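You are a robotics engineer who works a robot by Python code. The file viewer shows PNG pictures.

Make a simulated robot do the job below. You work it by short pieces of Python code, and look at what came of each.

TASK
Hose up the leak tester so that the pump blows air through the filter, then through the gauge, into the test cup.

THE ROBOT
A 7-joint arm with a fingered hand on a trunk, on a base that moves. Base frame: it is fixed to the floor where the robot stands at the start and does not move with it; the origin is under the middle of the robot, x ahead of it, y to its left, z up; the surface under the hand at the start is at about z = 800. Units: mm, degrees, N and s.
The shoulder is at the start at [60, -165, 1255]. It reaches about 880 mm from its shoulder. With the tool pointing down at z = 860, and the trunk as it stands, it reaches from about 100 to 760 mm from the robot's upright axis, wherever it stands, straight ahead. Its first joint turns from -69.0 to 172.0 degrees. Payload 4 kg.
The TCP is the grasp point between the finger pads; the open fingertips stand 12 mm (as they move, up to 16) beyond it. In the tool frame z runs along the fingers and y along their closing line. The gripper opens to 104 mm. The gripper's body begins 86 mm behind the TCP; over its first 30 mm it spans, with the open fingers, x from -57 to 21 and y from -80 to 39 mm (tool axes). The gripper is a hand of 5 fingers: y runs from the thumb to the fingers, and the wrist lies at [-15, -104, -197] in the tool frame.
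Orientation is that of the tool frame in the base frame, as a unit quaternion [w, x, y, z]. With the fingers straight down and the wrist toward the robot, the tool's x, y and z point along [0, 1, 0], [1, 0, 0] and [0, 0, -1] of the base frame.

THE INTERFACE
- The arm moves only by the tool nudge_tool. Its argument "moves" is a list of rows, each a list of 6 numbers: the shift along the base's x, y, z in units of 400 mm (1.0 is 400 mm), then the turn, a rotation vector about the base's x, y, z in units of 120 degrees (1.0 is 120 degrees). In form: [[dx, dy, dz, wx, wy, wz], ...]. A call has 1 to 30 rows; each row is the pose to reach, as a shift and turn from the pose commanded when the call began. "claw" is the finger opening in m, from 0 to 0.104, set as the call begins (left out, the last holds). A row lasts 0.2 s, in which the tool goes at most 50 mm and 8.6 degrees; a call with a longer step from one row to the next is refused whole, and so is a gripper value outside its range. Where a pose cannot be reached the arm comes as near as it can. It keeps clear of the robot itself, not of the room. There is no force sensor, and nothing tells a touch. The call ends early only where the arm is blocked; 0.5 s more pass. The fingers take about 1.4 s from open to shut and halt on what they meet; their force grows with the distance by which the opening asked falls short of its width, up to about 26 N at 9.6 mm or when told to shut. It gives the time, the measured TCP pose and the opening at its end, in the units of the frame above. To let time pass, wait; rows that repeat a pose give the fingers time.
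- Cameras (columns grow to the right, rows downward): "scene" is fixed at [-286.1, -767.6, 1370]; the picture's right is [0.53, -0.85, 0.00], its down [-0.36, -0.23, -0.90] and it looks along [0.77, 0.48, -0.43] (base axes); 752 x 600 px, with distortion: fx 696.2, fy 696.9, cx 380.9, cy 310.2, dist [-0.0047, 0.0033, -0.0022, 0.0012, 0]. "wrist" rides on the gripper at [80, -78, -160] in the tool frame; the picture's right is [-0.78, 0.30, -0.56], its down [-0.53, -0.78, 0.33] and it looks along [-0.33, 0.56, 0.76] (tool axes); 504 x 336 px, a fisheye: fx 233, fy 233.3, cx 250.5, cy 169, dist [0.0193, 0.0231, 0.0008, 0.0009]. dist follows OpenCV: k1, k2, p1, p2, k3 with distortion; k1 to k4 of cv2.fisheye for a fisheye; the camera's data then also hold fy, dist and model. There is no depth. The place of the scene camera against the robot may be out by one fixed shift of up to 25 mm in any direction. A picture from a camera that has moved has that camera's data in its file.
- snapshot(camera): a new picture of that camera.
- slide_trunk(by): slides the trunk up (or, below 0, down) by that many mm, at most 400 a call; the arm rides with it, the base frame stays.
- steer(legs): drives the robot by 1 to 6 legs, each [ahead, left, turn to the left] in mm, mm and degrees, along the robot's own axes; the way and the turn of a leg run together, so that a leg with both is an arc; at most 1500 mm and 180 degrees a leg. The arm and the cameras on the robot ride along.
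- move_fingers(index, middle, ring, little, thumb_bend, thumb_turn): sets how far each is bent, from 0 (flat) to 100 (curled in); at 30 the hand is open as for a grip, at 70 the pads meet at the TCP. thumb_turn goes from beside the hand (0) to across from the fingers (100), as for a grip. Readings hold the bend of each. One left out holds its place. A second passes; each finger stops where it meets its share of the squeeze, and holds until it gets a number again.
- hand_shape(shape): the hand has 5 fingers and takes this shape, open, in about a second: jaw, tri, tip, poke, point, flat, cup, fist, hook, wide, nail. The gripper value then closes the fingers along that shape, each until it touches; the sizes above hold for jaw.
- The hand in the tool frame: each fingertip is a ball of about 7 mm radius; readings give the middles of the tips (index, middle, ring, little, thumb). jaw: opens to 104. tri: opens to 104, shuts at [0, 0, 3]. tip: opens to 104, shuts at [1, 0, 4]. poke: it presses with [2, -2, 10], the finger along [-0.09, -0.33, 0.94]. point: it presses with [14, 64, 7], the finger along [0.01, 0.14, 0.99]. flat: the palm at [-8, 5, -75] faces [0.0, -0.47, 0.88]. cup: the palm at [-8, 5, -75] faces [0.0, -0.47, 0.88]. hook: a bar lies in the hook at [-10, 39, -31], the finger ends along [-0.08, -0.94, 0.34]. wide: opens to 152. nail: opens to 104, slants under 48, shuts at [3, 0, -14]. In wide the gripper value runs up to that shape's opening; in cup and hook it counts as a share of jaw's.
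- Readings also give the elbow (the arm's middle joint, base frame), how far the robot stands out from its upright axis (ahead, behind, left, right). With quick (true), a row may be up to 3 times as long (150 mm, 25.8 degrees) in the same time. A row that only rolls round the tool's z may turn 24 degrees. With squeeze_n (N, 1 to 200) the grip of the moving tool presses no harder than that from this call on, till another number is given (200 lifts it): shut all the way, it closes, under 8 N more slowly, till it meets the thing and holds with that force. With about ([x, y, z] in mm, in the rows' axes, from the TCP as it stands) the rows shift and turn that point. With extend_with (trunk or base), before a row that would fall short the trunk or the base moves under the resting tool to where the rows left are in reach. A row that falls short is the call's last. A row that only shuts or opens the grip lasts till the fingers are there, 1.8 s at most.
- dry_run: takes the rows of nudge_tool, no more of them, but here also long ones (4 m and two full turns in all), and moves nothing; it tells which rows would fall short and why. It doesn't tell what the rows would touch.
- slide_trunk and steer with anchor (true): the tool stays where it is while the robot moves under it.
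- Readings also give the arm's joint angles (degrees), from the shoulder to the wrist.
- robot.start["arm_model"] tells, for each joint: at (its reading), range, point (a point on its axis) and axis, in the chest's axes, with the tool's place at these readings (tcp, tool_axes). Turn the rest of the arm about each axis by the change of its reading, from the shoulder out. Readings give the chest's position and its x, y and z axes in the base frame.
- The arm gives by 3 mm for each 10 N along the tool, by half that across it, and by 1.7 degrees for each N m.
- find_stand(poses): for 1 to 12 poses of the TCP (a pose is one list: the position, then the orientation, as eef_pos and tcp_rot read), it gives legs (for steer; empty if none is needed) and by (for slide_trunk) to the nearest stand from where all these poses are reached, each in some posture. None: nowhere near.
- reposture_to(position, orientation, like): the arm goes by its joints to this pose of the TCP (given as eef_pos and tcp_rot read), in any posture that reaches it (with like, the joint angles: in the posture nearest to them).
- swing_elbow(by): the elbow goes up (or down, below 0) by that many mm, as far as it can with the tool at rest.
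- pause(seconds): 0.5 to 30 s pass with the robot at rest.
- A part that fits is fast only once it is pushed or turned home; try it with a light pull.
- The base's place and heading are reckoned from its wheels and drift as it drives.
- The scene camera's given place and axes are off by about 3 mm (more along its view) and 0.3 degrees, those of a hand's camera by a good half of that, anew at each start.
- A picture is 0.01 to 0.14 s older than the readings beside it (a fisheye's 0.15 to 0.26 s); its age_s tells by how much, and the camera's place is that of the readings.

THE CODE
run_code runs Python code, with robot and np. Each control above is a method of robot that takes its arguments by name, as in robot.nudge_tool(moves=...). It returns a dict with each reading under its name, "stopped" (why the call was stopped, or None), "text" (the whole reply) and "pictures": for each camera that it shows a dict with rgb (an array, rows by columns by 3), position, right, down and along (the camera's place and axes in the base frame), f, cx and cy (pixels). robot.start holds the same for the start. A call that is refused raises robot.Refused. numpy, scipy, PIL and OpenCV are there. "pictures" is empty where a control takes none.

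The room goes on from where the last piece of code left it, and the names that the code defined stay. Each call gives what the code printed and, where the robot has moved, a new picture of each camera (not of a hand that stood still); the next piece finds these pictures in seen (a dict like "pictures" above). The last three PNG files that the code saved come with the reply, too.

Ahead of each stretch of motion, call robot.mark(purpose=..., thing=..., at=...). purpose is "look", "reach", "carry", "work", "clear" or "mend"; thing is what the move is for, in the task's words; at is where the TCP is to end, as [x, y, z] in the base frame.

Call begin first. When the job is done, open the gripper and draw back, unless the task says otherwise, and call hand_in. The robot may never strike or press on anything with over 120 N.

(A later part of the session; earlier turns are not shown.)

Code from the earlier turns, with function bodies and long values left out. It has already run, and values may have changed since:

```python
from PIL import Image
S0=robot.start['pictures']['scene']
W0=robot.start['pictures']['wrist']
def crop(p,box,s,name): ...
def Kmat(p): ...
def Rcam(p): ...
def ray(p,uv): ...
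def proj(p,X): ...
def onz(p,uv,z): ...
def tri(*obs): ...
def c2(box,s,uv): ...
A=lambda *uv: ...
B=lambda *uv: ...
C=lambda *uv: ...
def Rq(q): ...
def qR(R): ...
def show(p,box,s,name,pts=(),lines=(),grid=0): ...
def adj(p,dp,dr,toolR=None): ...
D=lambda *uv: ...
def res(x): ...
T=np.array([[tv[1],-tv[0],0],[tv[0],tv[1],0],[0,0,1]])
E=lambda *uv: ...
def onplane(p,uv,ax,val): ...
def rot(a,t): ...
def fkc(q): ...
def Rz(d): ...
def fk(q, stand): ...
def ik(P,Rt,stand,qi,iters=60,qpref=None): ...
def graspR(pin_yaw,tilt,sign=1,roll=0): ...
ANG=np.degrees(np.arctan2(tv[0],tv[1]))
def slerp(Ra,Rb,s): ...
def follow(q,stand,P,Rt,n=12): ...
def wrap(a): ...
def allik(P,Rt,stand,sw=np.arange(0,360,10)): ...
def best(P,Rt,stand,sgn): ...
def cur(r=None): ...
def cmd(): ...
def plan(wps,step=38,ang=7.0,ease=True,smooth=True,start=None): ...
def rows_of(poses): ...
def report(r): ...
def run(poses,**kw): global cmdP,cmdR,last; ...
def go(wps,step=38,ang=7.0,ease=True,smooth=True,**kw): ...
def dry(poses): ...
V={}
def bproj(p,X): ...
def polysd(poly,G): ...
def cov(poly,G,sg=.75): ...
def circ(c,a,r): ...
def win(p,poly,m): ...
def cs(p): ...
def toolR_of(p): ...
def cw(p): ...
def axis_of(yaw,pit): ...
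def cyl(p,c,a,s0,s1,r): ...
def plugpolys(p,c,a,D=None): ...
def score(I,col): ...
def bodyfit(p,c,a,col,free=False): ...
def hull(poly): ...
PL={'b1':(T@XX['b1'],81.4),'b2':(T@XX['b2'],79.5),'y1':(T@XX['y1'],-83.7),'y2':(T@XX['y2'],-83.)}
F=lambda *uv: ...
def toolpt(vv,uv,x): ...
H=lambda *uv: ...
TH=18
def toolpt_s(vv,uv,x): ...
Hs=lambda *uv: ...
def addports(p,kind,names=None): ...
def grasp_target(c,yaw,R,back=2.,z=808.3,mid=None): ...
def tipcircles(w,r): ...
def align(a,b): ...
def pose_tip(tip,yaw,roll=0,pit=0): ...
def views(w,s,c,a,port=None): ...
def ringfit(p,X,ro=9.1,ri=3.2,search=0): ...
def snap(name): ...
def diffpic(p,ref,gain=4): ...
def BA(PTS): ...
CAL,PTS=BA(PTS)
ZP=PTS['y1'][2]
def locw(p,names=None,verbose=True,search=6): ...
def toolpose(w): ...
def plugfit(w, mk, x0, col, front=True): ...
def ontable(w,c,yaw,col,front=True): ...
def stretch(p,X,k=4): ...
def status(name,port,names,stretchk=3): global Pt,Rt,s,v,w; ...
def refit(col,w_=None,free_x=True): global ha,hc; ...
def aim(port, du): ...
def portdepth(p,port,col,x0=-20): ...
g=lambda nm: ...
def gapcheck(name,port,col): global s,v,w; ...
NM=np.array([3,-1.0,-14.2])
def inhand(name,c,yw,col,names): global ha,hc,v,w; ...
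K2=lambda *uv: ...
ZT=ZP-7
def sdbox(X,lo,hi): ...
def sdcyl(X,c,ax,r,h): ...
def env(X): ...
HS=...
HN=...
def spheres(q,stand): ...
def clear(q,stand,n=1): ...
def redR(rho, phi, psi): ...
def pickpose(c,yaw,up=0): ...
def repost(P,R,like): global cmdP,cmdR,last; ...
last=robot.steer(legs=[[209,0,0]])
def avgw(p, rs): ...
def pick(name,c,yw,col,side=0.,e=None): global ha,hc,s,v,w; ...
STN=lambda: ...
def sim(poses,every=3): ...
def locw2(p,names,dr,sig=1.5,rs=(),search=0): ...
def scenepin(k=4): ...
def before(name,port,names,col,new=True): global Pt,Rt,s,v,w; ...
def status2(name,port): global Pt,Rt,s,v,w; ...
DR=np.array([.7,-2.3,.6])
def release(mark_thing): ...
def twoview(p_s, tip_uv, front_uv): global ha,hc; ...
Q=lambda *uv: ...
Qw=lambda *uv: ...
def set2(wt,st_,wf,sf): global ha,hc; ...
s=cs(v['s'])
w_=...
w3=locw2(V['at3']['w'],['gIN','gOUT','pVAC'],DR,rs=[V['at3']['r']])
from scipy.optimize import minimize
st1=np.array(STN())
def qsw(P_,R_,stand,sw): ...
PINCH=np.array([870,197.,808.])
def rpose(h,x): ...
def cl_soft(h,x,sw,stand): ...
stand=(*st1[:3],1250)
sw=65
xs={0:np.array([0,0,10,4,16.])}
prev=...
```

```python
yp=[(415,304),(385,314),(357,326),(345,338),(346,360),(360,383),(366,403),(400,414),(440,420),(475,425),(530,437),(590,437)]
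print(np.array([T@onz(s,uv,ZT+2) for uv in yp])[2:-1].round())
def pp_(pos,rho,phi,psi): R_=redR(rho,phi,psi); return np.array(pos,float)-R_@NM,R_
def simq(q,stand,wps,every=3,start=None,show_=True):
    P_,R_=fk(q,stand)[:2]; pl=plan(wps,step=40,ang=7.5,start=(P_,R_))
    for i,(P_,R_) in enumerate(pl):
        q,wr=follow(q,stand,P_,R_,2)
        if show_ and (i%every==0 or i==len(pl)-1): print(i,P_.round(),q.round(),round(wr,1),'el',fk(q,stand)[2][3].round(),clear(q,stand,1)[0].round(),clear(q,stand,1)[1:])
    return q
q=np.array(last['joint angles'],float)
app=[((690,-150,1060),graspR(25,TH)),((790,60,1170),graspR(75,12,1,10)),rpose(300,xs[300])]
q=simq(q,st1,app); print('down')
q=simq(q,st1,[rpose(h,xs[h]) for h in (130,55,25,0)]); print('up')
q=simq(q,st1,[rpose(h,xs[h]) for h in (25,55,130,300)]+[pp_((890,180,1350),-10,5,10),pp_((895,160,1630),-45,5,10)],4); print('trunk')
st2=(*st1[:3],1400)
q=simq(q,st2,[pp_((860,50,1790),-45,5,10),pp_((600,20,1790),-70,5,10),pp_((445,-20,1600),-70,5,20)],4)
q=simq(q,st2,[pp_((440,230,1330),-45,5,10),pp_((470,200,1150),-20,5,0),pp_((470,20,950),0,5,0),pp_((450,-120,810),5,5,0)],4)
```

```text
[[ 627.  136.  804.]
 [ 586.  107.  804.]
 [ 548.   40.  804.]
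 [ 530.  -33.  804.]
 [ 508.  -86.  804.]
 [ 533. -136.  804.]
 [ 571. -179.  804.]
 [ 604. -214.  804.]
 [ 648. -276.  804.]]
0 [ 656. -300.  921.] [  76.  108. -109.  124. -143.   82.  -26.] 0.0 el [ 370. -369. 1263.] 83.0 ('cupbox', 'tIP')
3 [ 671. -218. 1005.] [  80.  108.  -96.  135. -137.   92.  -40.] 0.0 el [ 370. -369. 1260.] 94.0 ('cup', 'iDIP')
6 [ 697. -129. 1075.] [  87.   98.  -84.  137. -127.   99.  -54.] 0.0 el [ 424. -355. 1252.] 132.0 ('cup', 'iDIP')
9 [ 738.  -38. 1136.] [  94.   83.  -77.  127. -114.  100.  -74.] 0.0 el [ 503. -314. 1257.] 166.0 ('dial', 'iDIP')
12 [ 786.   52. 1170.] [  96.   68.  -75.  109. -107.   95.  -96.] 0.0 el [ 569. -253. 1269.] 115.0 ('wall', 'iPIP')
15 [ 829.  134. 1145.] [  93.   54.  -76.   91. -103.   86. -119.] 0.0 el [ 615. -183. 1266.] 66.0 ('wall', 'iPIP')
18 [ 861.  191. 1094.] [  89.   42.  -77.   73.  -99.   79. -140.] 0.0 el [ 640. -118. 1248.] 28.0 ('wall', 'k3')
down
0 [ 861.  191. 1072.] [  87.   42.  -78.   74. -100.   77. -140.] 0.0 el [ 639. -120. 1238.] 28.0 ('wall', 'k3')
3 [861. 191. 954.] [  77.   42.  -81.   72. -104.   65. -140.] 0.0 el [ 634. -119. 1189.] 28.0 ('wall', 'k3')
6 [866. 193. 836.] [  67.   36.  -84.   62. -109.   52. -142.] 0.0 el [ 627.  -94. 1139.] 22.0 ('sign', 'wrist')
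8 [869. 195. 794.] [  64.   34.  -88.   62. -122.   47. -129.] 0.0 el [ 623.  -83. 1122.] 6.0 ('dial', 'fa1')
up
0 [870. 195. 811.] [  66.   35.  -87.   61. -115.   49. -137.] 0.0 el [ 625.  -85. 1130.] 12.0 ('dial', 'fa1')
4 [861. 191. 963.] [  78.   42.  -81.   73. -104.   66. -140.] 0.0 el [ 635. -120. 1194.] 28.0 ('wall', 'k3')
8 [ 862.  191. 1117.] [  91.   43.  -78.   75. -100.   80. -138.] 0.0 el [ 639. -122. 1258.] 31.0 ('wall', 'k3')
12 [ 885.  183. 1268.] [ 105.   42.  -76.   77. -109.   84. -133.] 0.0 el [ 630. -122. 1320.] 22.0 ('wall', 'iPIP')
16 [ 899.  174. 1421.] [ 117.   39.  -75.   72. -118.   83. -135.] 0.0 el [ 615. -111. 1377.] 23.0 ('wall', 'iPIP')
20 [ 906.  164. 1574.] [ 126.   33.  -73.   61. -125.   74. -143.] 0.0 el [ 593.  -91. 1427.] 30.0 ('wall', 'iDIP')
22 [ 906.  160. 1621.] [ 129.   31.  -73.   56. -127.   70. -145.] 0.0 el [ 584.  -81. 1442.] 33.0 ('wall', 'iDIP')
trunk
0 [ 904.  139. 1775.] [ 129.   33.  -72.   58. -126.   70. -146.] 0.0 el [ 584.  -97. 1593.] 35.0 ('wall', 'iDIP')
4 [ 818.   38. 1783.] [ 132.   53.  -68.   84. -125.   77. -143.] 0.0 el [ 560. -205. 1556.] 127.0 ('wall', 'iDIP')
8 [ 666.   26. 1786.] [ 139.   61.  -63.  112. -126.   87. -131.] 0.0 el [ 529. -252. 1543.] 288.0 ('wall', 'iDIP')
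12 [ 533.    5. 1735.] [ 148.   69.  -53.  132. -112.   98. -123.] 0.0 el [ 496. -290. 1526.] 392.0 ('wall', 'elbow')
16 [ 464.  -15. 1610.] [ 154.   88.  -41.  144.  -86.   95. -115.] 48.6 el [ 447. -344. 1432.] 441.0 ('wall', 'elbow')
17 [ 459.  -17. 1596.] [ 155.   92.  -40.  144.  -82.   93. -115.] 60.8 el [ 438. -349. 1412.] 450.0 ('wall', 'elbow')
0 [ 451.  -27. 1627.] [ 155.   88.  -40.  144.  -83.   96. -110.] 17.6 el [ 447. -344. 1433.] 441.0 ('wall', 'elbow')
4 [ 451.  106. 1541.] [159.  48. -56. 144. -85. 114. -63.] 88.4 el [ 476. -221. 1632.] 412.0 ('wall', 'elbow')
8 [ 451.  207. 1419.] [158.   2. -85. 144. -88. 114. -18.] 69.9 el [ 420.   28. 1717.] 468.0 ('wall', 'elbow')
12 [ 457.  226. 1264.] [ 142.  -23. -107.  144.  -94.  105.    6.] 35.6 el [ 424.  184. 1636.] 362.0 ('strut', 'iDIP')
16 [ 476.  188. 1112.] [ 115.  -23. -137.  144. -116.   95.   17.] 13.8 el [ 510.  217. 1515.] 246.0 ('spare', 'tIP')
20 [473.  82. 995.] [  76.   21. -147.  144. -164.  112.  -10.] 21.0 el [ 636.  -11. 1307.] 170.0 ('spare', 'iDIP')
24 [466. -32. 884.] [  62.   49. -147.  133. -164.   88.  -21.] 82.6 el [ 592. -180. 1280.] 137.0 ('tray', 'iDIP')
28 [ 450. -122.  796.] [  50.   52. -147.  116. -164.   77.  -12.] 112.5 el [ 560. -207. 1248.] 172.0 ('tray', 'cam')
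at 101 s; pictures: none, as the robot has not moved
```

```python
keys=[((445,-30,1590),(-75,-60,-45)),((440,200,1340),(-60,-40,-20)),((470,170,1130),(-35,-15,0)),((470,20,950),(-15,0,10)),((450,-110,812),(-5,0,8))]
for stand in [(0,0,ANG,1400),(0,0,ANG,1250),(-60,87,ANG,1400),(-60,87,ANG,1250),(-20,200,0,1250),(0,-50,45,1250)]:
    print(stand)
    for pos,rhos in keys:
        o={}
        for rho in rhos:
            for phi in (-10,5,18):
                for psi in (-15,0,20):
                    for m,sw_,q in allik(*pp_(pos,rho,phi,psi),stand,np.arange(45,181,15)):
                        fam='P' if q[5]>0 and q[4]<0 and q[6]<0 else 'N' if q[5]<0 and q[4]+q[6]>0 else None
                        if fam and (fam not in o or m>o[fam][0]): o[fam]=(round(m),rho,phi,psi,int(sw_),q.round())
        print('  ',pos,*[f'{k}:{o[k]}'.replace('array','') for k in sorted(o)])
```

```text
(0, 0, np.float64(24.53850263439951), 1400)
   (445, -30, 1590) N:(10, -45, -10, 0, 45, ([  8., 137.,  45., 134.,  75., -90.,  88.])) P:(10, -45, -10, 0, 45, ([   8.,  137.,   45.,  134., -105.,   90.,  -92.]))
   (440, 200, 1340) N:(20, -20, -10, 0, 45, ([ 134.,   10., -117.,  117.,   79.,  -95.,  120.])) P:(20, -20, -10, 0, 45, ([ 134.,   10., -117.,  117., -101.,   95.,  -60.]))
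   (470, 170, 1130) N:(26, 0, -10, 20, 75, ([  95.,   31., -112.,  118.,   48.,  -83.,   97.])) P:(26, 0, -10, 20, 75, ([  95.,   31., -112.,  118., -132.,   83.,  -83.]))
   (470, 20, 950) N:(33, 10, 18, 20, 165, ([ -6.,  11.,   7., 111.,  26., -77.,   9.])) P:(26, 10, -10, -15, 75, ([  73.,   43., -116.,  109., -138.,   80.,  -62.]))
   (450, -110, 812) N:(56, 0, 18, 20, 75, ([ -7.,  58., -43.,  88.,   3.,  -9.,  78.])) P:(22, 8, 18, 20, 75, ([  -0.,   60.,  -49.,   88., -142.,   15., -130.]))
(0, 0, np.float64(24.53850263439951), 1250)
   (445, -30, 1590) N:(33, -45, 18, 20, 120, ([ -6., 114.,  74., 107.,  93., -68.,  51.])) P:(33, -45, 18, 20, 120, ([  -6.,  114.,   74.,  107.,  -87.,   68., -129.]))
   (440, 200, 1340) N:(25, -20, 5, 20, 75, ([128.,  35., -87., 119.,  72., -90.,  89.])) P:(25, -20, 5, 20, 75, ([ 128.,   35.,  -87.,  119., -108.,   90.,  -91.]))
   (470, 170, 1130) N:(27, 0, 5, -15, 60, ([ 124.,   26., -116.,  117.,   80.,  -86.,  128.])) P:(27, 0, 5, -15, 60, ([ 124.,   26., -116.,  117., -100.,   86.,  -52.]))
   (470, 20, 950) N:(21, 10, -10, -15, 75, ([  95.,   49., -116.,  123.,   59.,  -89.,  114.])) P:(21, 10, -10, -15, 75, ([  95.,   49., -116.,  123., -121.,   89.,  -66.]))
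   (450, -110, 812) N:(29, 8, 18, 20, 150, ([-18.,  16.,  25., 115.,  43., -77.,  -4.])) P:(29, 8, 18, 20, 90, ([ -30.,   64.,   -3.,  115., -129.,   37., -142.]))
(-60, 87, np.float64(24.53850263439951), 1400)
   (445, -30, 1590) N:(22, -45, 18, 20, 90, ([ 53., 125., -21., 122., 115., -24.,  26.])) P:(22, -45, 18, 20, 105, ([  63.,  114.,  -22.,  122.,  -79.,   37., -146.]))
   (440, 200, 1340) N:(19, -20, -10, -15, 45, ([ 137.,   19., -127.,  118.,   80.,  -96.,  122.])) P:(19, -20, -10, -15, 45, ([ 137.,   19., -127.,  118., -100.,   96.,  -58.]))
   (470, 170, 1130) N:(28, 0, -10, 0, 75, ([  96.,   42., -113.,  116.,   50.,  -87.,  102.])) P:(28, 0, -10, 0, 75, ([  96.,   42., -113.,  116., -130.,   87.,  -78.]))
   (470, 20, 950) N:(44, 10, 18, 20, 75, ([ 39.,  72., -77., 100.,  57., -27.,  52.])) P:(41, 10, 18, 20, 75, ([  39.,   72.,  -77.,  100., -123.,   27., -128.]))
   (450, -110, 812) N:(65, 8, 18, 0, 60, ([  9.,  66., -62.,  79.,  10., -10., 102.])) P:(27, 8, 18, 0, 90, ([ -14.,   52.,  -18.,   79., -129.,   21., -145.]))
(-60, 87, np.float64(24.53850263439951), 1250)
   (445, -30, 1590) N:(41, -45, 18, 20, 135, ([-11., 106.,  77.,  97.,  96., -69.,  32.])) P:(34, -45, 18, 0, 120, ([   2.,  113.,   62.,  104., -100.,   76., -127.]))
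   (440, 200, 1340) N:(23, -20, 5, 20, 90, ([123.,  52., -83., 121.,  71., -86.,  74.])) P:(23, -20, 5, 20, 90, ([ 123.,   52.,  -83.,  121., -109.,   86., -106.]))
   (470, 170, 1130) N:(24, 0, -10, -15, 60, ([ 126.,   34., -123.,  112.,   81.,  -90.,  107.])) P:(24, 0, -10, -15, 60, ([ 126.,   34., -123.,  112.,  -99.,   90.,  -73.]))
   (470, 20, 950) N:(29, 10, 18, 20, 90, ([ 15.,  80., -30., 115.,  70., -50.,  44.])) P:(29, 10, 18, 20, 90, ([  15.,   80.,  -30.,  115., -110.,   50., -136.]))
   (450, -110, 812) N:(45, 8, 18, 20, 60, ([-16.,  86., -27.,  99.,  93., -15.,  11.])) P:(30, 8, 18, 0, 90, ([ -36.,   62.,    9.,  106., -129.,   37., -134.]))
(-20, 200, 0, 1250)
   (445, -30, 1590) N:(46, -60, 18, 20, 135, ([113.,  70., -51.,  98., 103., -49.,  17.])) P:(35, -60, 18, 0, 105, ([  -1.,  112.,   52.,  108.,  -97.,   38., -130.]))
   (440, 200, 1340) N:(23, -20, -10, 0, 60, ([139.,  28., -96., 118.,  79., -92.,  85.])) P:(23, -20, -10, 0, 60, ([ 139.,   28.,  -96.,  118., -101.,   92.,  -95.]))
   (470, 170, 1130) N:(27, 0, -10, -15, 60, ([ 123.,   25., -115.,  117.,   78.,  -85.,  101.])) P:(27, 0, -10, -15, 60, ([ 123.,   25., -115.,  117., -102.,   85.,  -79.]))
   (470, 20, 950) N:(36, 10, 18, 20, 90, ([ 64.,  67., -78., 108.,  82., -50.,  26.])) P:(30, 10, 5, 20, 75, ([  96.,   63., -117.,  113., -110.,   45., -140.]))
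   (450, -110, 812) N:(57, 8, 18, 20, 105, ([ 10.,  58., -24.,  87.,  83., -53., -14.])) P:(34, 8, 18, -15, 90, ([   9.,   67.,  -37.,  100., -130.,   37., -126.]))
(0, -50, 45, 1250)
   (445, -30, 1590) N:(33, -45, 18, 20, 135, ([ 25., 114.,  48., 110.,  89., -80.,  55.])) P:(33, -45, 18, 20, 135, ([  25.,  114.,   48.,  110.,  -91.,   80., -125.]))
   (440, 200, 1340) N:(19, -20, 18, 0, 60, ([ 151.,   41., -115.,  123.,   77.,  -93.,  118.])) P:(19, -20, 18, 0, 60, ([ 151.,   41., -115.,  123., -103.,   93.,  -62.]))
   (470, 170, 1130) N:(21, 0, -10, 20, 75, ([ 119.,   50., -112.,  123.,   70.,  -93.,   92.])) P:(21, 0, -10, 20, 75, ([ 119.,   50., -112.,  123., -110.,   93.,  -88.]))
   (470, 20, 950) N:(15, 10, -10, -15, 75, ([ 100.,   68., -122.,  129.,   59.,  -92.,  121.])) P:(15, 10, -10, -15, 75, ([ 100.,   68., -122.,  129., -121.,   92.,  -59.]))
   (450, -110, 812) N:(24, 8, 18, 20, 150, ([-26.,   4.,  46., 120.,  42., -77.,  -5.])) P:(16, 8, 18, 20, 105, ([ -50.,   34.,   29.,  120., -131.,   48., -154.]))
at 101 s; pictures: none, as the robot has not moved
```

```python
q=np.array(last['joint angles'],float)
Pa,Ra=np.array([610,-250,1020.]),graspR(10,TH)
qa=simq(q,st1,[(Pa,Ra)],show_=False); print(qa.round())
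for Pb,Rb_ in (pp_((760,100,1200),5,10,15),pp_((700,40,1180),0,10,15)):
    qb=qsw(Pb,Rb_,st1,75); print('target',qb.round())
    for t in np.linspace(0,1,11):
        q=qa+(qb-qa)*t; print('  ',round(t,1),fk(q,st1)[0].round(),clear(q,st1,2))
qb=qsw(*rpose(300,xs[300]),st1,65)
print('up')
q=simq(qb,st1,[pp_((885,195,1330),5,-20,35),pp_((900,195,1640),0,-68,58)],4)
st3=(0,0,ANG,1400)
print('after trunk and drive',fk(q,st3)[0])
q=simq(q,st3,[pp_((560,30,1770),0,-72,65),pp_((455,-15,1700),0,-72,65)],4)
st4=(0,0,ANG,1250)
q=simq(q,st4,[pp_((440,200,1330),0,-45,50),pp_((460,250,1130),0,-25,35),pp_((480,50,940),0,-8,25),pp_((450,-110,810),0,5,20)],4)
```

```text
[  78.  121.  -94.  143. -136.   89.  -42.]
target [ 145.   61. -133.  111.   94.  -62.   58.]
   0.0 [ 610. -250. 1020.] [(162, 'cup', 'iDIP'), (166, 'cupbox', 'iDIP')]
   0.1 [ 620. -132.  990.] [(130, 'pump', 'iDIP'), (130, 'cupbox', 'iDIP')]
   0.2 [ 630.  -20. 1017.] [(131, 'pump', 'iDIP'), (136, 'gauge', 'iDIP')]
   0.3 [ 650.   62. 1080.] [(152, 'sign', 'iDIP'), (158, 'gauge', 'iDIP')]
   0.4 [ 688.  108. 1150.] [(123, 'sign', 'iDIP'), (127, 'strut', 'iDIP')]
   0.5 [ 738.  127. 1204.] [(131, 'sign', 'iDIP'), (176, 'strut', 'k1')]
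   0.6 [ 788.  130. 1228.] [(160, 'sign', 'iDIP'), (162, 'wall', 'tIP')]
   0.7 [ 825.  125. 1226.] [(134, 'wall', 'lPIP'), (161, 'sign', 'tIP')]
   0.8 [ 834.  118. 1207.] [(104, 'wall', 'lPIP'), (148, 'sign', 'tIP')]
   0.9 [ 811.  109. 1189.] [(111, 'wall', 'k4'), (139, 'sign', 'tIP')]
   1.0 [ 760.  100. 1186.] [(140, 'sign', 'iDIP'), (142, 'wall', 'iPIP')]
target [  1. 112.  10. 129.  88. -55.  61.]
   0.0 [ 610. -250. 1020.] [(162, 'cup', 'iDIP'), (166, 'cupbox', 'iDIP')]
   0.1 [ 613. -176. 1015.] [(154, 'cupbox', 'iDIP'), (157, 'cup', 'iDIP')]
   0.2 [ 619.  -97. 1040.] [(159, 'pump', 'iDIP'), (160, 'fins', 'iDIP')]
   0.3 [ 635.  -27. 1089.] [(174, 'fins', 'iDIP'), (180, 'pump', 'iDIP')]
   0.4 [ 662.   23. 1150.] [(187, 'dial', 'iDIP'), (195, 'sign', 'iDIP')]
   0.5 [ 698.   48. 1205.] [(175, 'sign', 'iDIP'), (176, 'strut', 'iDIP')]
   0.6 [ 736.   51. 1241.] [(188, 'sign', 'iDIP'), (218, 'wall', 'tIP')]
   0.7 [ 765.   43. 1249.] [(202, 'wall', 'tIP'), (206, 'sign', 'iDIP')]
   0.8 [ 773.   33. 1231.] [(173, 'wall', 'lPIP'), (206, 'sign', 'iDIP')]
   0.9 [ 753.   32. 1197.] [(177, 'wall', 'iDIP'), (185, 'sign', 'iDIP')]
   1.0 [ 701.   40. 1166.] [(157, 'sign', 'iDIP'), (176, 'dial', 'iDIP')]
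up
0 [ 864.  191. 1116.] [ 117.   37. -123.   73.  109.  -60.   36.] 0.0 el [ 621. -103. 1366.] 27.0 ('wall', 'k3')
4 [ 885.  189. 1273.] [ 130.   28. -122.   64.  103.  -71.   18.] 0.0 el [ 592.  -67. 1435.] 22.0 ('wall', 'k4')
8 [ 899.  188. 1431.] [ 138.   19. -121.   51.   97.  -74.   -5.] 0.0 el [ 555.  -26. 1483.] 32.0 ('wall', 'lPIP')
12 [ 910.  188. 1590.] [ 141.    8. -119.   29.   93.  -69.  -37.] 0.0 el [ 525.   29. 1504.] 34.0 ('wall', 'iDIP')
14 [ 913.  188. 1637.] [ 138.   -1. -116.    7.   95.  -66.  -56.] 0.7 el [ 514.   83. 1493.] 36.0 ('wall', 'iDIP')
after trunk and drive [ 722.3  103.5 1790.8]
0 [ 703.   93. 1790.] [ 145.   11. -119.   33.   92.  -66.  -42.] 0.0 el [ 321.  -80. 1673.] 246.0 ('wall', 'iDIP')
4 [ 565.   21. 1766.] [ 168.   35. -120.   85.   88.  -70.  -25.] 0.0 el [ 258. -256. 1681.] 388.0 ('wall', 'iDIP')
8 [ 469.  -20. 1698.] [ 170.   50. -107.  111.   83.  -86.  -14.] 0.0 el [ 265. -325. 1632.] 485.0 ('wall', 'iDIP')
0 [ 466.   -2. 1537.] [ 169.   47. -107.  112.   83.  -87.   -9.] 0.0 el [ 266. -312. 1492.] 487.0 ('wall', 'iDIP')
4 [ 453.  119. 1436.] [ 159.   28. -108.  110.   86.  -87.   21.] 0.0 el [ 287. -203. 1536.] 442.0 ('strut', 'iDIP')
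8 [ 450.  201. 1302.] [ 146.   16. -112.  108.   87.  -84.   47.] 0.0 el [ 327. -107. 1522.] 375.0 ('strut', 'iDIP')
12 [ 463.  241. 1149.] [ 130.   10. -119.  107.   79.  -77.   72.] 0.0 el [ 378.  -47. 1461.] 281.0 ('sign', 'iDIP')
16 [ 477.  172. 1019.] [ 119.   21. -130.  119.   60.  -68.   95.] 0.0 el [ 427.  -98. 1397.] 159.0 ('spare', 'iDIP')
20 [483.  45. 925.] [ 112.   44. -144.  129.   33.  -61.  105.] 0.0 el [ 434. -228. 1329.] 120.0 ('tray', 'iDIP')
24 [462. -75. 824.] [  94.   72. -147.  125.    2.  -45.  108.] 0.0 el [ 360. -363. 1244.] 83.0 ('tray', 'iPIP')
26 [ 452. -111.  796.] [  88.   77. -147.  121.   -8.  -38.  114.] 0.0 el [ 334. -385. 1233.] 114.0 ('tray', 'iPIP')
at 101 s; pictures: none, as the robot has not moved
```

```python
import inspect, time
v=snap('ctx2')
Image.fromarray(v['s']['rgb']).resize((1504,1200),Image.BICUBIC).save('a.png')
Image.fromarray(v['w']['rgb']).resize((1008,672),Image.BICUBIC).save('b.png')
print(list(V.keys()))
```

```text
['hb2', 'gb2', 'cb2', 'lb2', 'hb2n', 'hb1', 'cb1', 'lb1', 'pre1', 'look1', 'at1', 'in1', 'home1', 'pull1', 'home1b', 'out1', 'col1', 'col2', 'col3', 'col4', 'hb2b', 'cb2b', 'at2', 'in2', 'home2', 'out2', 'hy', 'hy2', 'cy2', 'at3', 'in3', 'home3', 'hy1', 'cy1', 'mid4', 'at4', 'at4b', 'in4', 'home4', 'home4b', 'out4', 'ctx2']
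at 101 s; pictures: a.png, b.png
```

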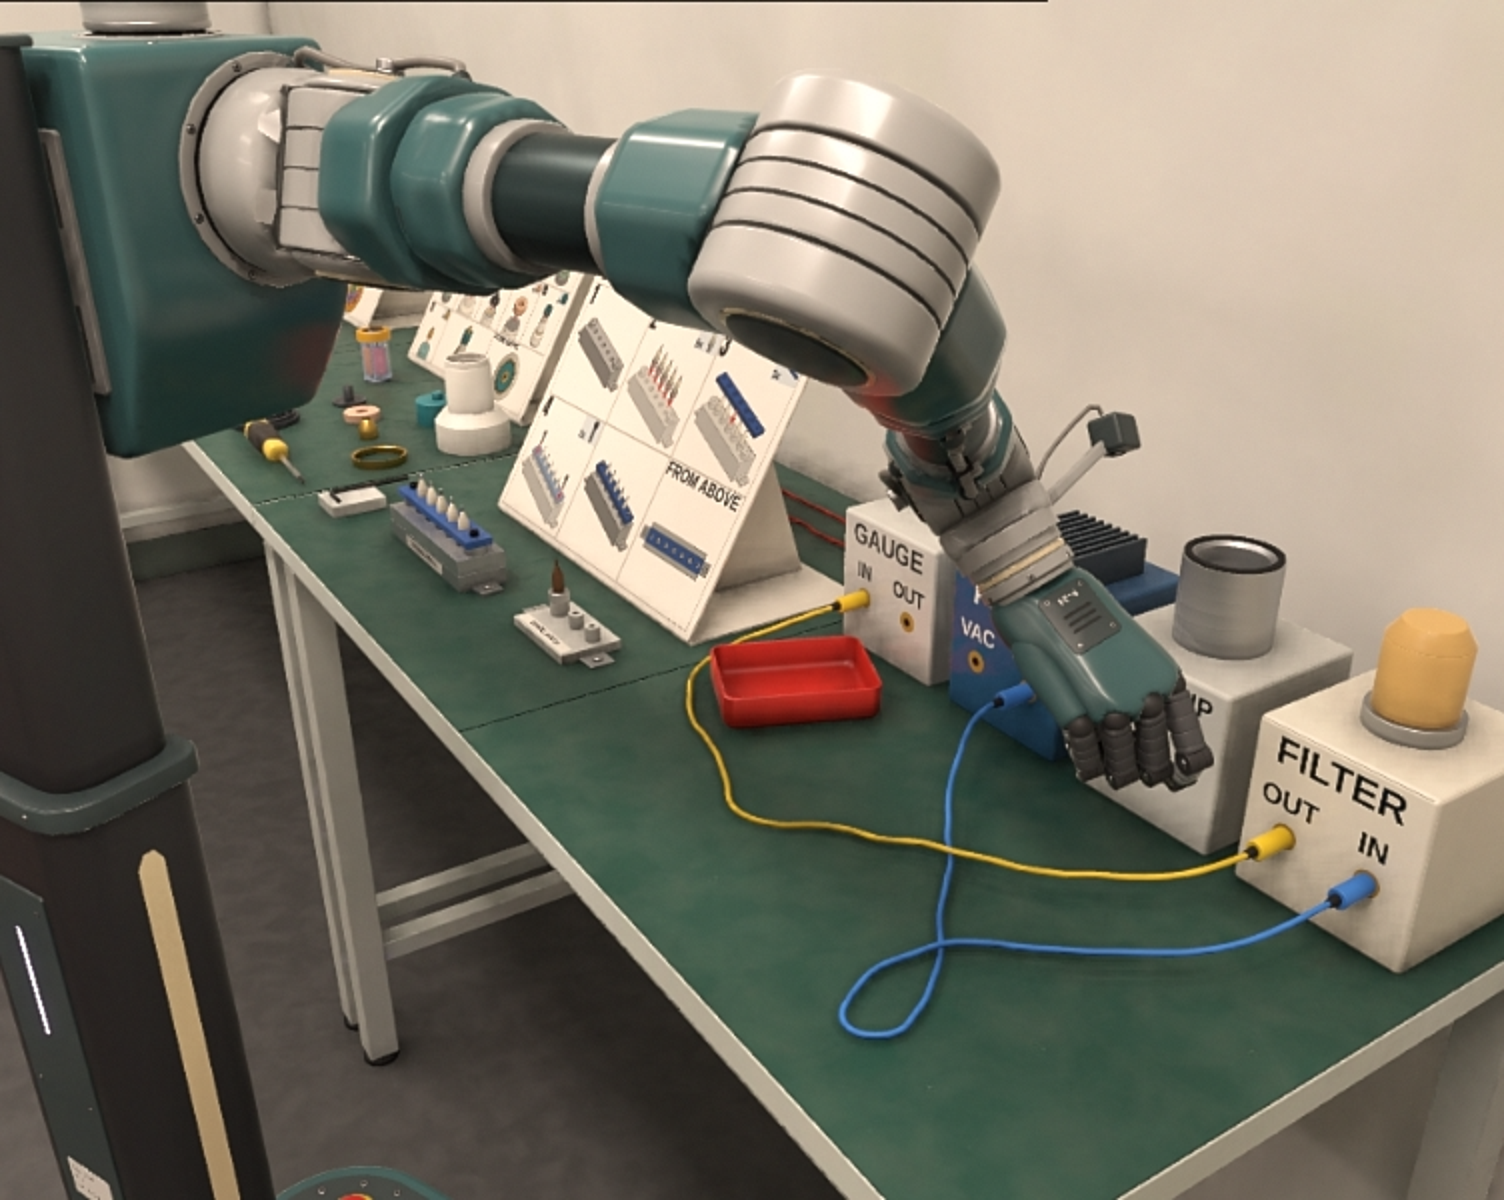

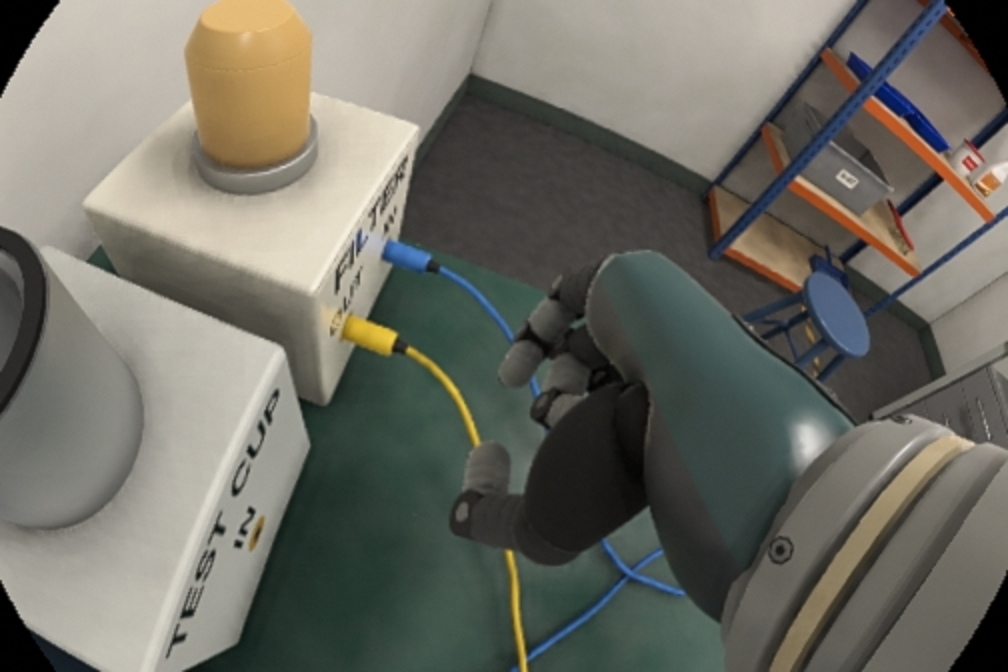

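```python
Image.fromarray(S0['rgb']).resize((1504,1200),Image.BICUBIC).save('a.png')
ims=[]
for k in V:
    w_=cw(V[k]['w']); uv=bproj(w_,[869.5,223.5,ZP]); o=T@np.array(w_['position']); d=np.array([869.5,223.5,ZP])-o
    al=T@np.array(w_['along']); print(k,uv.round(),np.linalg.norm(d).round(),np.degrees(np.arccos(d@al/np.linalg.norm(d))).round())
```

```text
hb2 [98. 50.] 565.0 47.0
gb2 [98. 31.] 539.0 49.0
cb2 [97. 32.] 537.0 49.0
lb2 [76. 63.] 552.0 49.0
hb2n [116.   3.] 524.0 51.0
hb1 [115.  -9.] 540.0 53.0
cb1 [113. -17.] 538.0 55.0
lb1 [114.   3.] 554.0 51.0
pre1 [-350.  930.] 591.0 121.0
look1 [-128. 1032.] 586.0 120.0
at1 [-222.  835.] 604.0 115.0
in1 [-175.  869.] 602.0 115.0
home1 [-151.  883.] 597.0 115.0
pull1 [-156.  877.] 597.0 115.0
home1b [-142.  891.] 596.0 115.0
out1 [-201.  559.] 600.0 103.0
col1 [-172.  747.] 617.0 110.0
col2 [-170.  750.] 615.0 110.0
col3 [-165.  754.] 614.0 110.0
col4 [-161.  753.] 614.0 110.0
hb2b [100.   1.] 516.0 53.0
cb2b [ 96. -11.] 509.0 56.0
at2 [-78. 487.] 383.0 91.0
in2 [-59. 503.] 374.0 90.0
home2 [-35. 518.] 366.0 90.0
out2 [-66. 256.] 551.0 73.0
hy [199. 560.] 445.0 83.0
hy2 [216. 647.] 395.0 93.0
cy2 [223. 673.] 387.0 95.0
at3 [ 15. 270.] 296.0 60.0
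in3 [ 30. 280.] 284.0 58.0
home3 [ 47. 293.] 270.0 56.0
hy1 [159. 683.] 438.0 97.0
cy1 [132. 717.] 426.0 100.0
mid4 [165. 614.] 550.0 90.0
at4 [-166.  671.] 574.0 107.0
at4b [-180.  653.] 570.0 106.0
in4 [-170.  661.] 567.0 106.0
home4 [-144.  680.] 561.0 106.0
home4b [-144.  681.] 561.0 106.0
out4 [-58. 573.] 572.0 96.0
ctx2 [-58. 573.] 572.0 96.0
at 101 s; pictures: a.png
```

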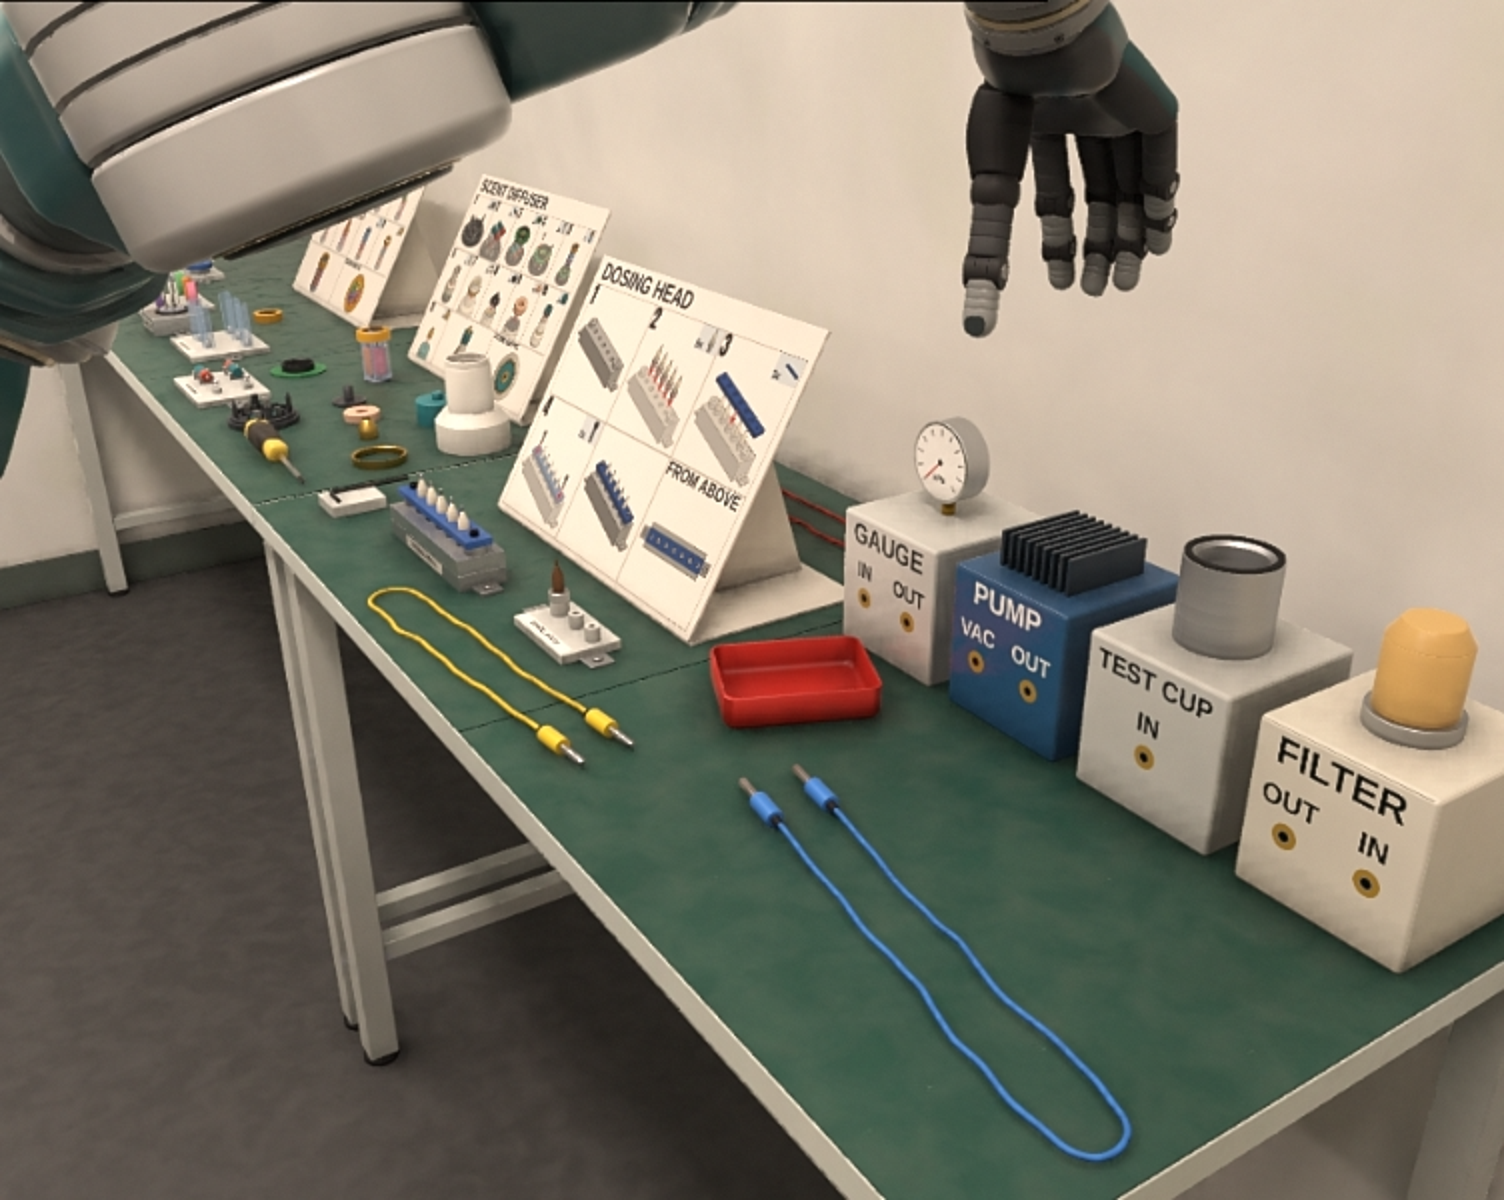

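```python
w0=cw(W0)
Image.fromarray(W0['rgb']).resize((1512,1008),Image.BICUBIC).save('a.png')
m=bproj(w0,[890,260,ZP]).round().astype(int); print(m)
L=[]
for k in ('r1','r2'):
    c=np.r_[PTS[k][:2],ZP]; L+= [hull(z) for z in plugpolys(w0,c,axis_of(-90,0))[:2]]
show(w0,(max(m[0]-60,0),max(m[1]-45,0),m[0]+60,m[1]+45),10,'b.png',lines=L)
print(HS,HN)
```

```text
[147  36]
[[   0.  -44.  -20.   11.]
 [   0.  -52.  -50.   13.]
 [   2.  -45.  -80.   20.]
 [   3.   38.  -22.   10.]
 [   6.   46.  -42.   10.]
 [   8.   32.  -72.   12.]
 [ -12.   30.  -75.   13.]
 [ -30.   27.  -75.   13.]
 [ -47.   22.  -72.   12.]
 [ -47.   14.  -44.   10.]
 [ -10.   22.  -30.   10.]
 [ -27.   20.  -35.   10.]
 [   0.    5.  -95.   22.]
 [ -35.    5.  -95.   22.]
 [  -2.  -25. -115.   25.]
 [ -30.  -25. -115.   25.]
 [ -15.  -52. -128.   38.]
 [ -15.  -71. -153.   39.]
 [  84.  -86. -171.   19.]
 [  55.  -76. -160.    8.]
 [  35.  -68. -150.    8.]] ['tIP', 'tprox', 'thenar', 'iDIP', 'iPIP', 'k1', 'k2', 'k3', 'k4', 'lPIP', 'mPIP', 'rPIP', 'palm1', 'palm2', 'palm3', 'palm4', 'cuff1', 'cuff2', 'cam', 'br1', 'br2', 'wrist', 'fa1', 'fa2', 'fa3', 'fa4', 'fa5', 'elbow', 'ua1', 'ua2']
at 101 s; pictures: a.png, b.png
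```

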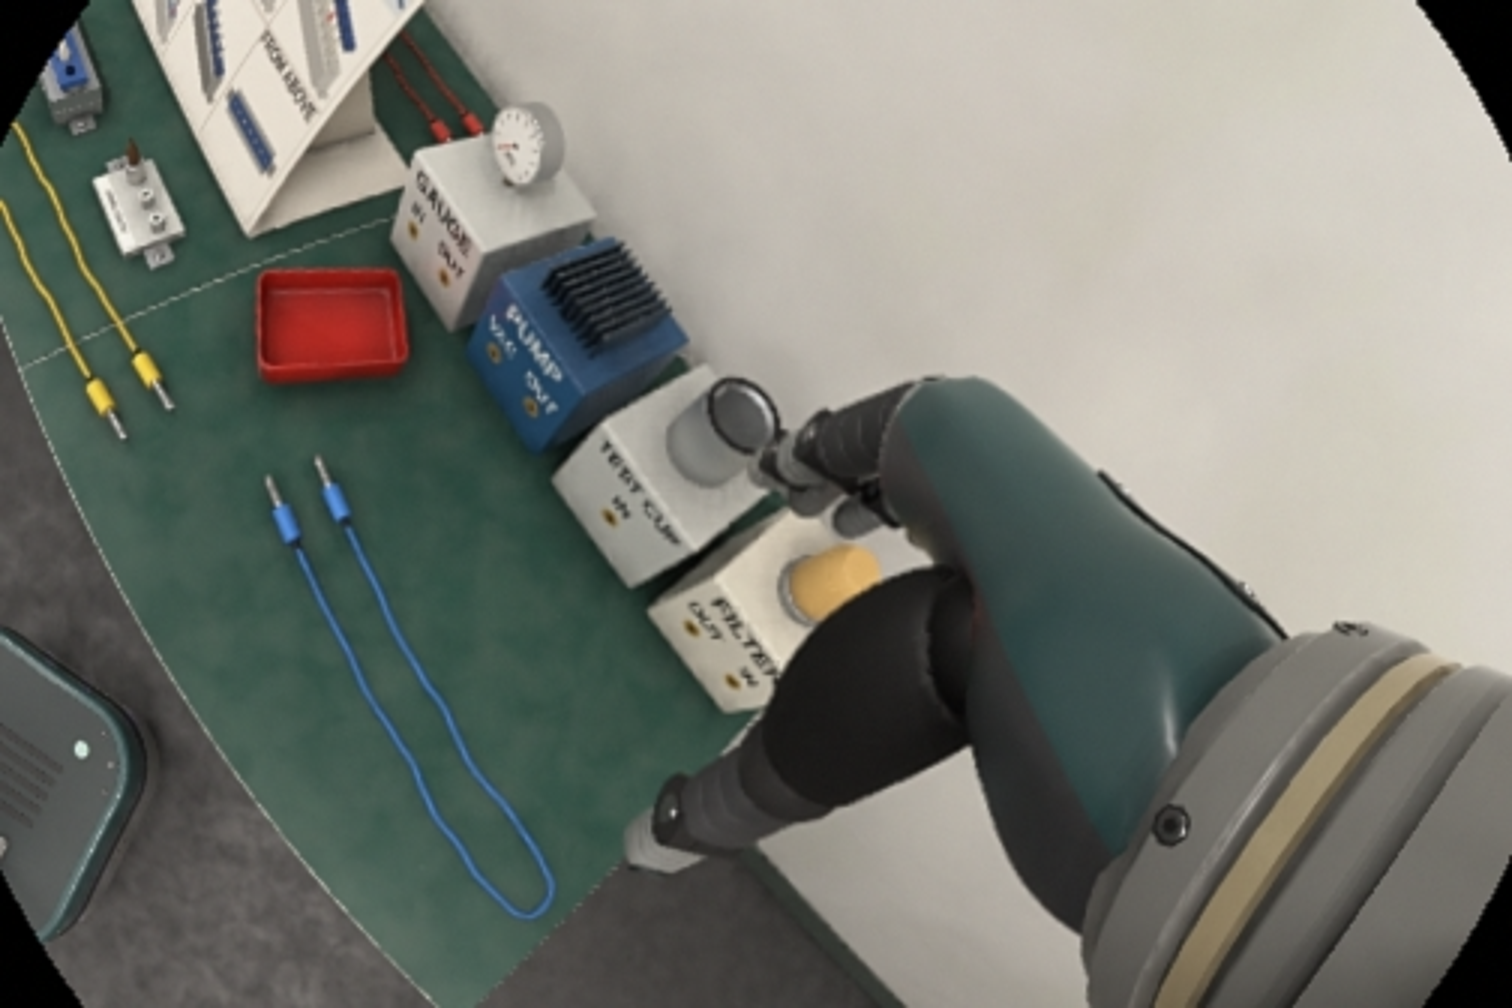

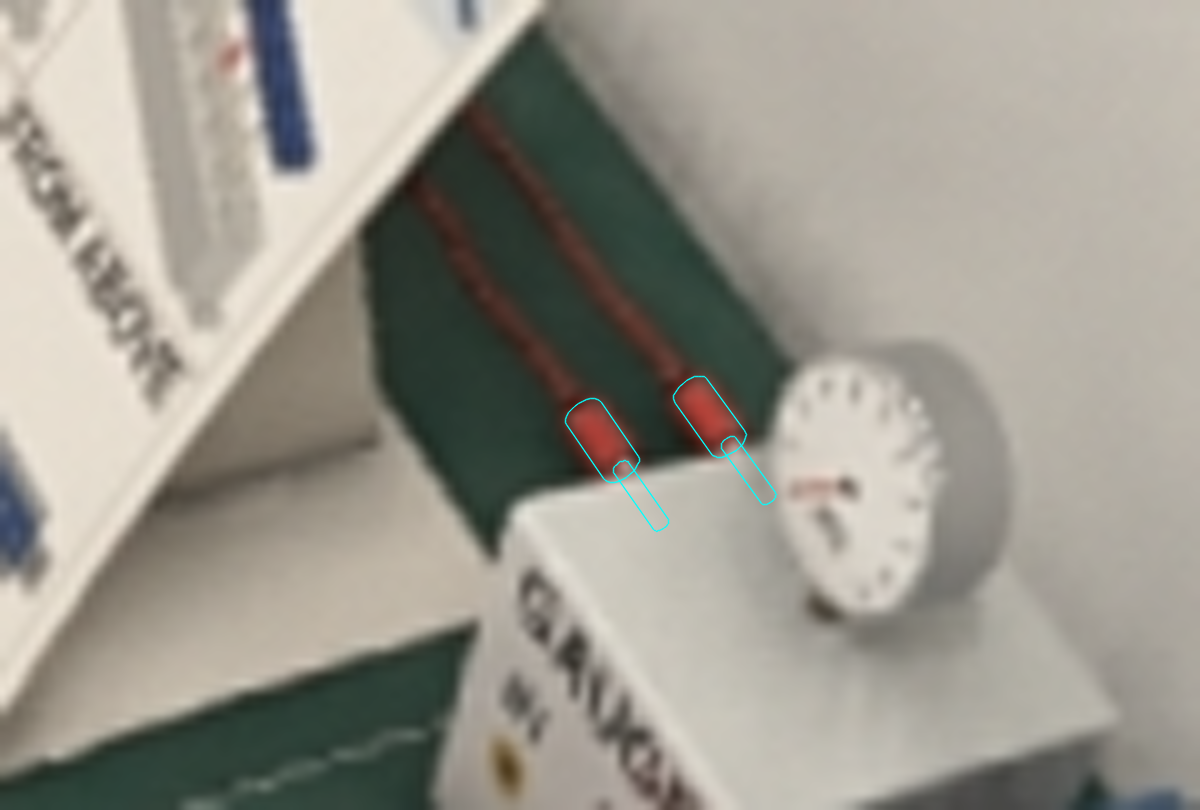

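```python
pl=plan([((640,-300,950),graspR(0,TH)),((610,-250,1020),graspR(10,TH))])
q1=sim(pl,1); dry(pl)
st=STN(); print(st)
for sw in (50,60,70,80):
    Pq,Rq_=pp_((760,100,1200),5,10,15); qq=qsw(Pq,Rq_,st,sw); print(sw,None if qq is None else (qq.round(),fk(qq,st)[2][3].round()))
for h in (300,130,55,25,0):
    for sw in (55,65,75):
        Pq,Rq_=rpose(h,xs[h]); qq=qsw(Pq,Rq_,st,sw); print(h,sw,None if qq is None else (qq.round(),fk(qq,st)[2][3].round(),clear(qq,st,3)))
```

```text
0 [ 654. -315.  915.] [  75.  108. -109.  122. -142.   80.  -26.] 0.0 [(83, 'cupbox', 'tIP'), (87, 'filtbox', 'iDIP')]
1 [ 643. -304.  942.] [  76.  112. -106.  127. -142.   83.  -30.] 0.0 [(102, 'cupbox', 'tIP'), (103, 'filtbox', 'iDIP')]
2 [ 632. -290.  968.] [  76.  116. -102.  133. -141.   84.  -34.] 0.0 [(122, 'filtbox', 'iDIP'), (123, 'cupbox', 'iDIP')]
3 [ 622. -273.  993.] [  77.  119.  -98.  138. -139.   86.  -38.] 0.0 [(142, 'cupbox', 'iDIP'), (145, 'filtbox', 'iDIP')]
4 [ 614. -258. 1011.] [  77.  121.  -95.  142. -137.   88.  -40.] 0.0 [(158, 'cup', 'iDIP'), (158, 'cupbox', 'iDIP')]
5 [ 610. -250. 1020.] [  78.  121.  -94.  143. -136.   89.  -41.] 0.0 [(162, 'cup', 'iDIP'), (166, 'cupbox', 'iDIP')]
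every row is in reach
fingertips at the last pose, as now bent (base frame): [[443.0, -500.0, 1033.0], [429.0, -471.0, 1063.0], [412.0, -464.0, 1066.0], [401.0, -460.0, 1068.0], [453.0, -460.0, 1035.0]]
(np.float64(190.3668894177581), np.float64(84.82109061670373), np.float64(24.33850263439951), 1246.2)
50 (array([-18., 136.,  18., 111., 111., -41.,  53.]), array([ 492., -206., 1480.]))
60 (array([-23., 129.,  27., 111., 103., -49.,  57.]), array([ 509., -229., 1445.]))
70 (array([ 150.,   58., -140.,  111.,   97.,  -58.,   58.]), array([ 526., -246., 1407.]))
80 (array([ 138.,   63., -124.,  111.,   91.,  -66.,   59.]), array([ 543., -255., 1365.]))
300 55 (array([ 120.,   34., -135.,   73.,  120.,  -53.,   34.]), array([ 618.,  -94., 1382.]), [(29, 'wall', 'k3'), (72, 'sign', 'tIP'), (115, 'strut', 'tIP')])
300 65 (array([ 115.,   38., -123.,   73.,  110.,  -58.,   38.]), array([ 625., -108., 1355.]), [(29, 'wall', 'k3'), (72, 'sign', 'tIP'), (115, 'strut', 'tIP')])
300 75 (array([ 108.,   41., -111.,   73.,  101.,  -64.,   39.]), array([ 632., -118., 1326.]), [(29, 'wall', 'k3'), (72, 'sign', 'tIP'), (115, 'strut', 'tIP')])
130 55 (array([ 101.,   34., -132.,   71.,  108.,  -39.,   39.]), array([ 645.,  -81., 1289.]), [(28, 'wall', 'k3'), (47, 'sign', 'cuff2'), (49, 'gauge', 'lPIP')])
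130 65 (array([  95.,   38., -120.,   71.,   98.,  -44.,   41.]), array([ 645.,  -97., 1263.]), [(28, 'wall', 'k3'), (47, 'sign', 'cuff2'), (49, 'gauge', 'lPIP')])
130 75 (array([  89.,   40., -108.,   71.,   90.,  -50.,   42.]), array([ 643., -108., 1235.]), [(28, 'wall', 'k3'), (47, 'sign', 'cuff2'), (49, 'gauge', 'lPIP')])
55 55 (array([  90.,   32., -129.,   63.,  106.,  -34.,   37.]), array([ 650.,  -64., 1237.]), [(26, 'sign', 'wrist'), (26, 'wall', 'k3'), (31, 'gauge', 'palm4')])
55 65 (array([  85.,   34., -118.,   63.,   96.,  -39.,   38.]), array([ 647.,  -79., 1214.]), [(26, 'sign', 'wrist'), (26, 'wall', 'k3'), (31, 'gauge', 'palm4')])
55 75 (array([  79.,   36., -106.,   63.,   87.,  -44.,   39.]), array([ 642.,  -91., 1190.]), [(26, 'sign', 'wrist'), (26, 'wall', 'k3'), (31, 'gauge', 'palm4')])
25 55 (array([  86.,   29., -128.,   61.,   96.,  -31.,   44.]), array([ 649.,  -51., 1216.]), [(22, 'sign', 'wrist'), (23, 'wall', 'k3'), (24, 'gauge', 'cuff1')])
25 65 (array([  82.,   32., -117.,   61.,   87.,  -37.,   44.]), array([ 646.,  -66., 1195.]), [(22, 'sign', 'wrist'), (23, 'wall', 'k3'), (24, 'gauge', 'cuff1')])
25 75 (array([  76.,   34., -106.,   61.,   79.,  -42.,   43.]), array([ 640.,  -77., 1172.]), [(22, 'sign', 'wrist'), (22, 'dial', 'fa1'), (23, 'wall', 'k3')])
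0 55 (array([  84.,   28., -129.,   62.,   79.,  -30.,   61.]), array([ 648.,  -46., 1202.]), [(14, 'sign', 'fa1'), (17, 'dial', 'fa1'), (20, 'gauge', 'cuff1')])
0 65 (array([  79.,   31., -117.,   62.,   72.,  -35.,   59.]), array([ 644.,  -62., 1181.]), [(13, 'dial', 'fa1'), (16, 'sign', 'fa1'), (20, 'gauge', 'cuff1')])
0 75 (array([  73.,   33., -106.,   62.,   66.,  -40.,   56.]), array([ 637.,  -74., 1158.]), [(9, 'dial', 'fa1'), (16, 'sign', 'wrist'), (20, 'gauge', 'cuff1')])
at 101 s; pictures: scene, wrist
```

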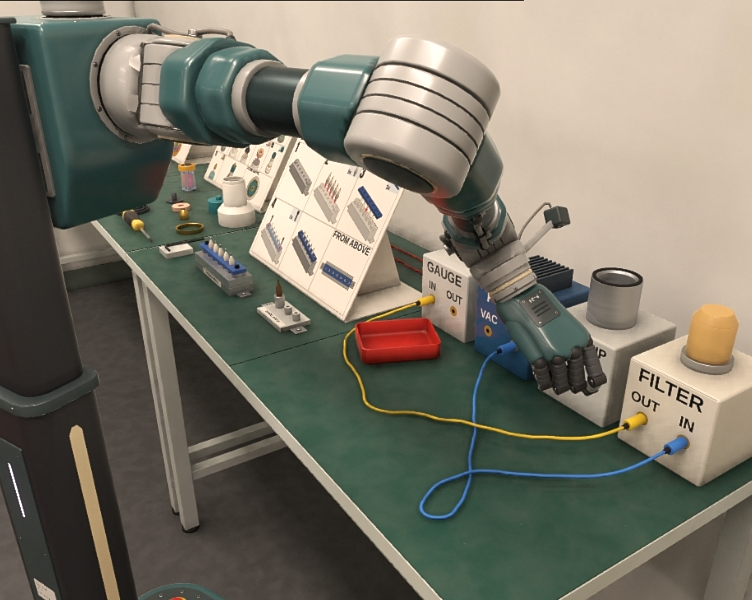

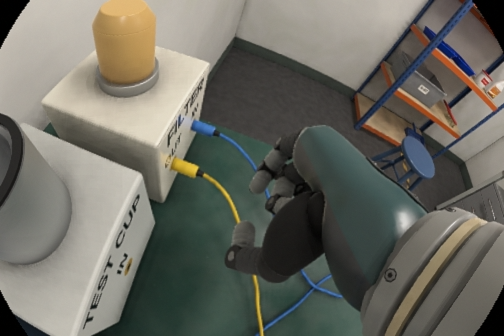

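```python
Pq,Rq_=pp_((790,130,1185),10,10,18)
qq=qsw(Pq,Rq_,st,68); print(qq.round(),clear(qq,st,3))
worst=[clear(q1+(qq-q1)*t,st) for t in np.linspace(0,1,21)]; print(min(worst))
print([fk(q1+(qq-q1)*t,st)[0].round().tolist() for t in np.linspace(0,1,9)])
```

```text
[ 138.   52. -133.  100.  103.  -58.   50.] [(109, 'wall', 'k3'), (125, 'sign', 'iDIP'), (176, 'strut', 'iDIP')]
(np.float64(66.9702418102338), 'wall', 'lPIP')
[[610.0, -250.0, 1020.0], [621.0, -104.0, 985.0], [641.0, 23.0, 1033.0], [689.0, 101.0, 1115.0], [761.0, 133.0, 1178.0], [830.0, 138.0, 1197.0], [866.0, 133.0, 1183.0], [851.0, 128.0, 1164.0], [788.0, 130.0, 1171.0]]
at 101 s; pictures: none, as the robot has not moved
```

```python
Pq,Rq_=pp_((760,100,1200),5,10,15); qq=qsw(Pq,Rq_,st,72); print(qq.round())
robot.mark(purpose="reach",thing="red hose plug",at=list(map(float,T.T@rpose(0,xs[0])[0])))
run(pl)
q1=np.array(last['joint angles'],float)
print(min([clear(q1+(qq-q1)*t,STN()) for t in np.linspace(0,1,31)]))
if min([clear(q1+(qq-q1)*t,STN()) for t in np.linspace(0,1,31)])[0]>80:
    repost(Pq,Rq_,qq)
```

```text
[ 148.   59. -137.  111.   96.  -59.   59.]
t 103.1 stopped None P [ 610.1 -253.1 1017.2] err [ 0.1 -3.1 -2.8] rot err [ 0.1 -0.1 -0.5] gap 25.6
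  q [77.4, 121.0, -93.9, 144.4, -137.0, 90.1, -40.1] elbow [ 298.  -383.  1283.5] tips [1.7, 20.1, -12.5] [1.8, -20.4, -15.7] base [208.4, -1.9, -0.2] 1247.6
(np.float64(107.21870795215727), 'wall', 'lPIP')
t 109.2 stopped None P [ 760.1   99.5 1185.1] err [ 0.3  0.  -0.4] rot err [ 0.1 -0.1 -0.1] gap 25.6
  q [144.4, 60.3, -131.9, 111.9, 93.3, -62.6, 60.7] elbow [ 535.6 -255.5 1387.1] tips [1.7, 20.1, -12.5] [1.8, -20.4, -15.7] base [208.4, -1.9, -0.2] 1246.3
at 109 s; pictures: scene, wrist
```

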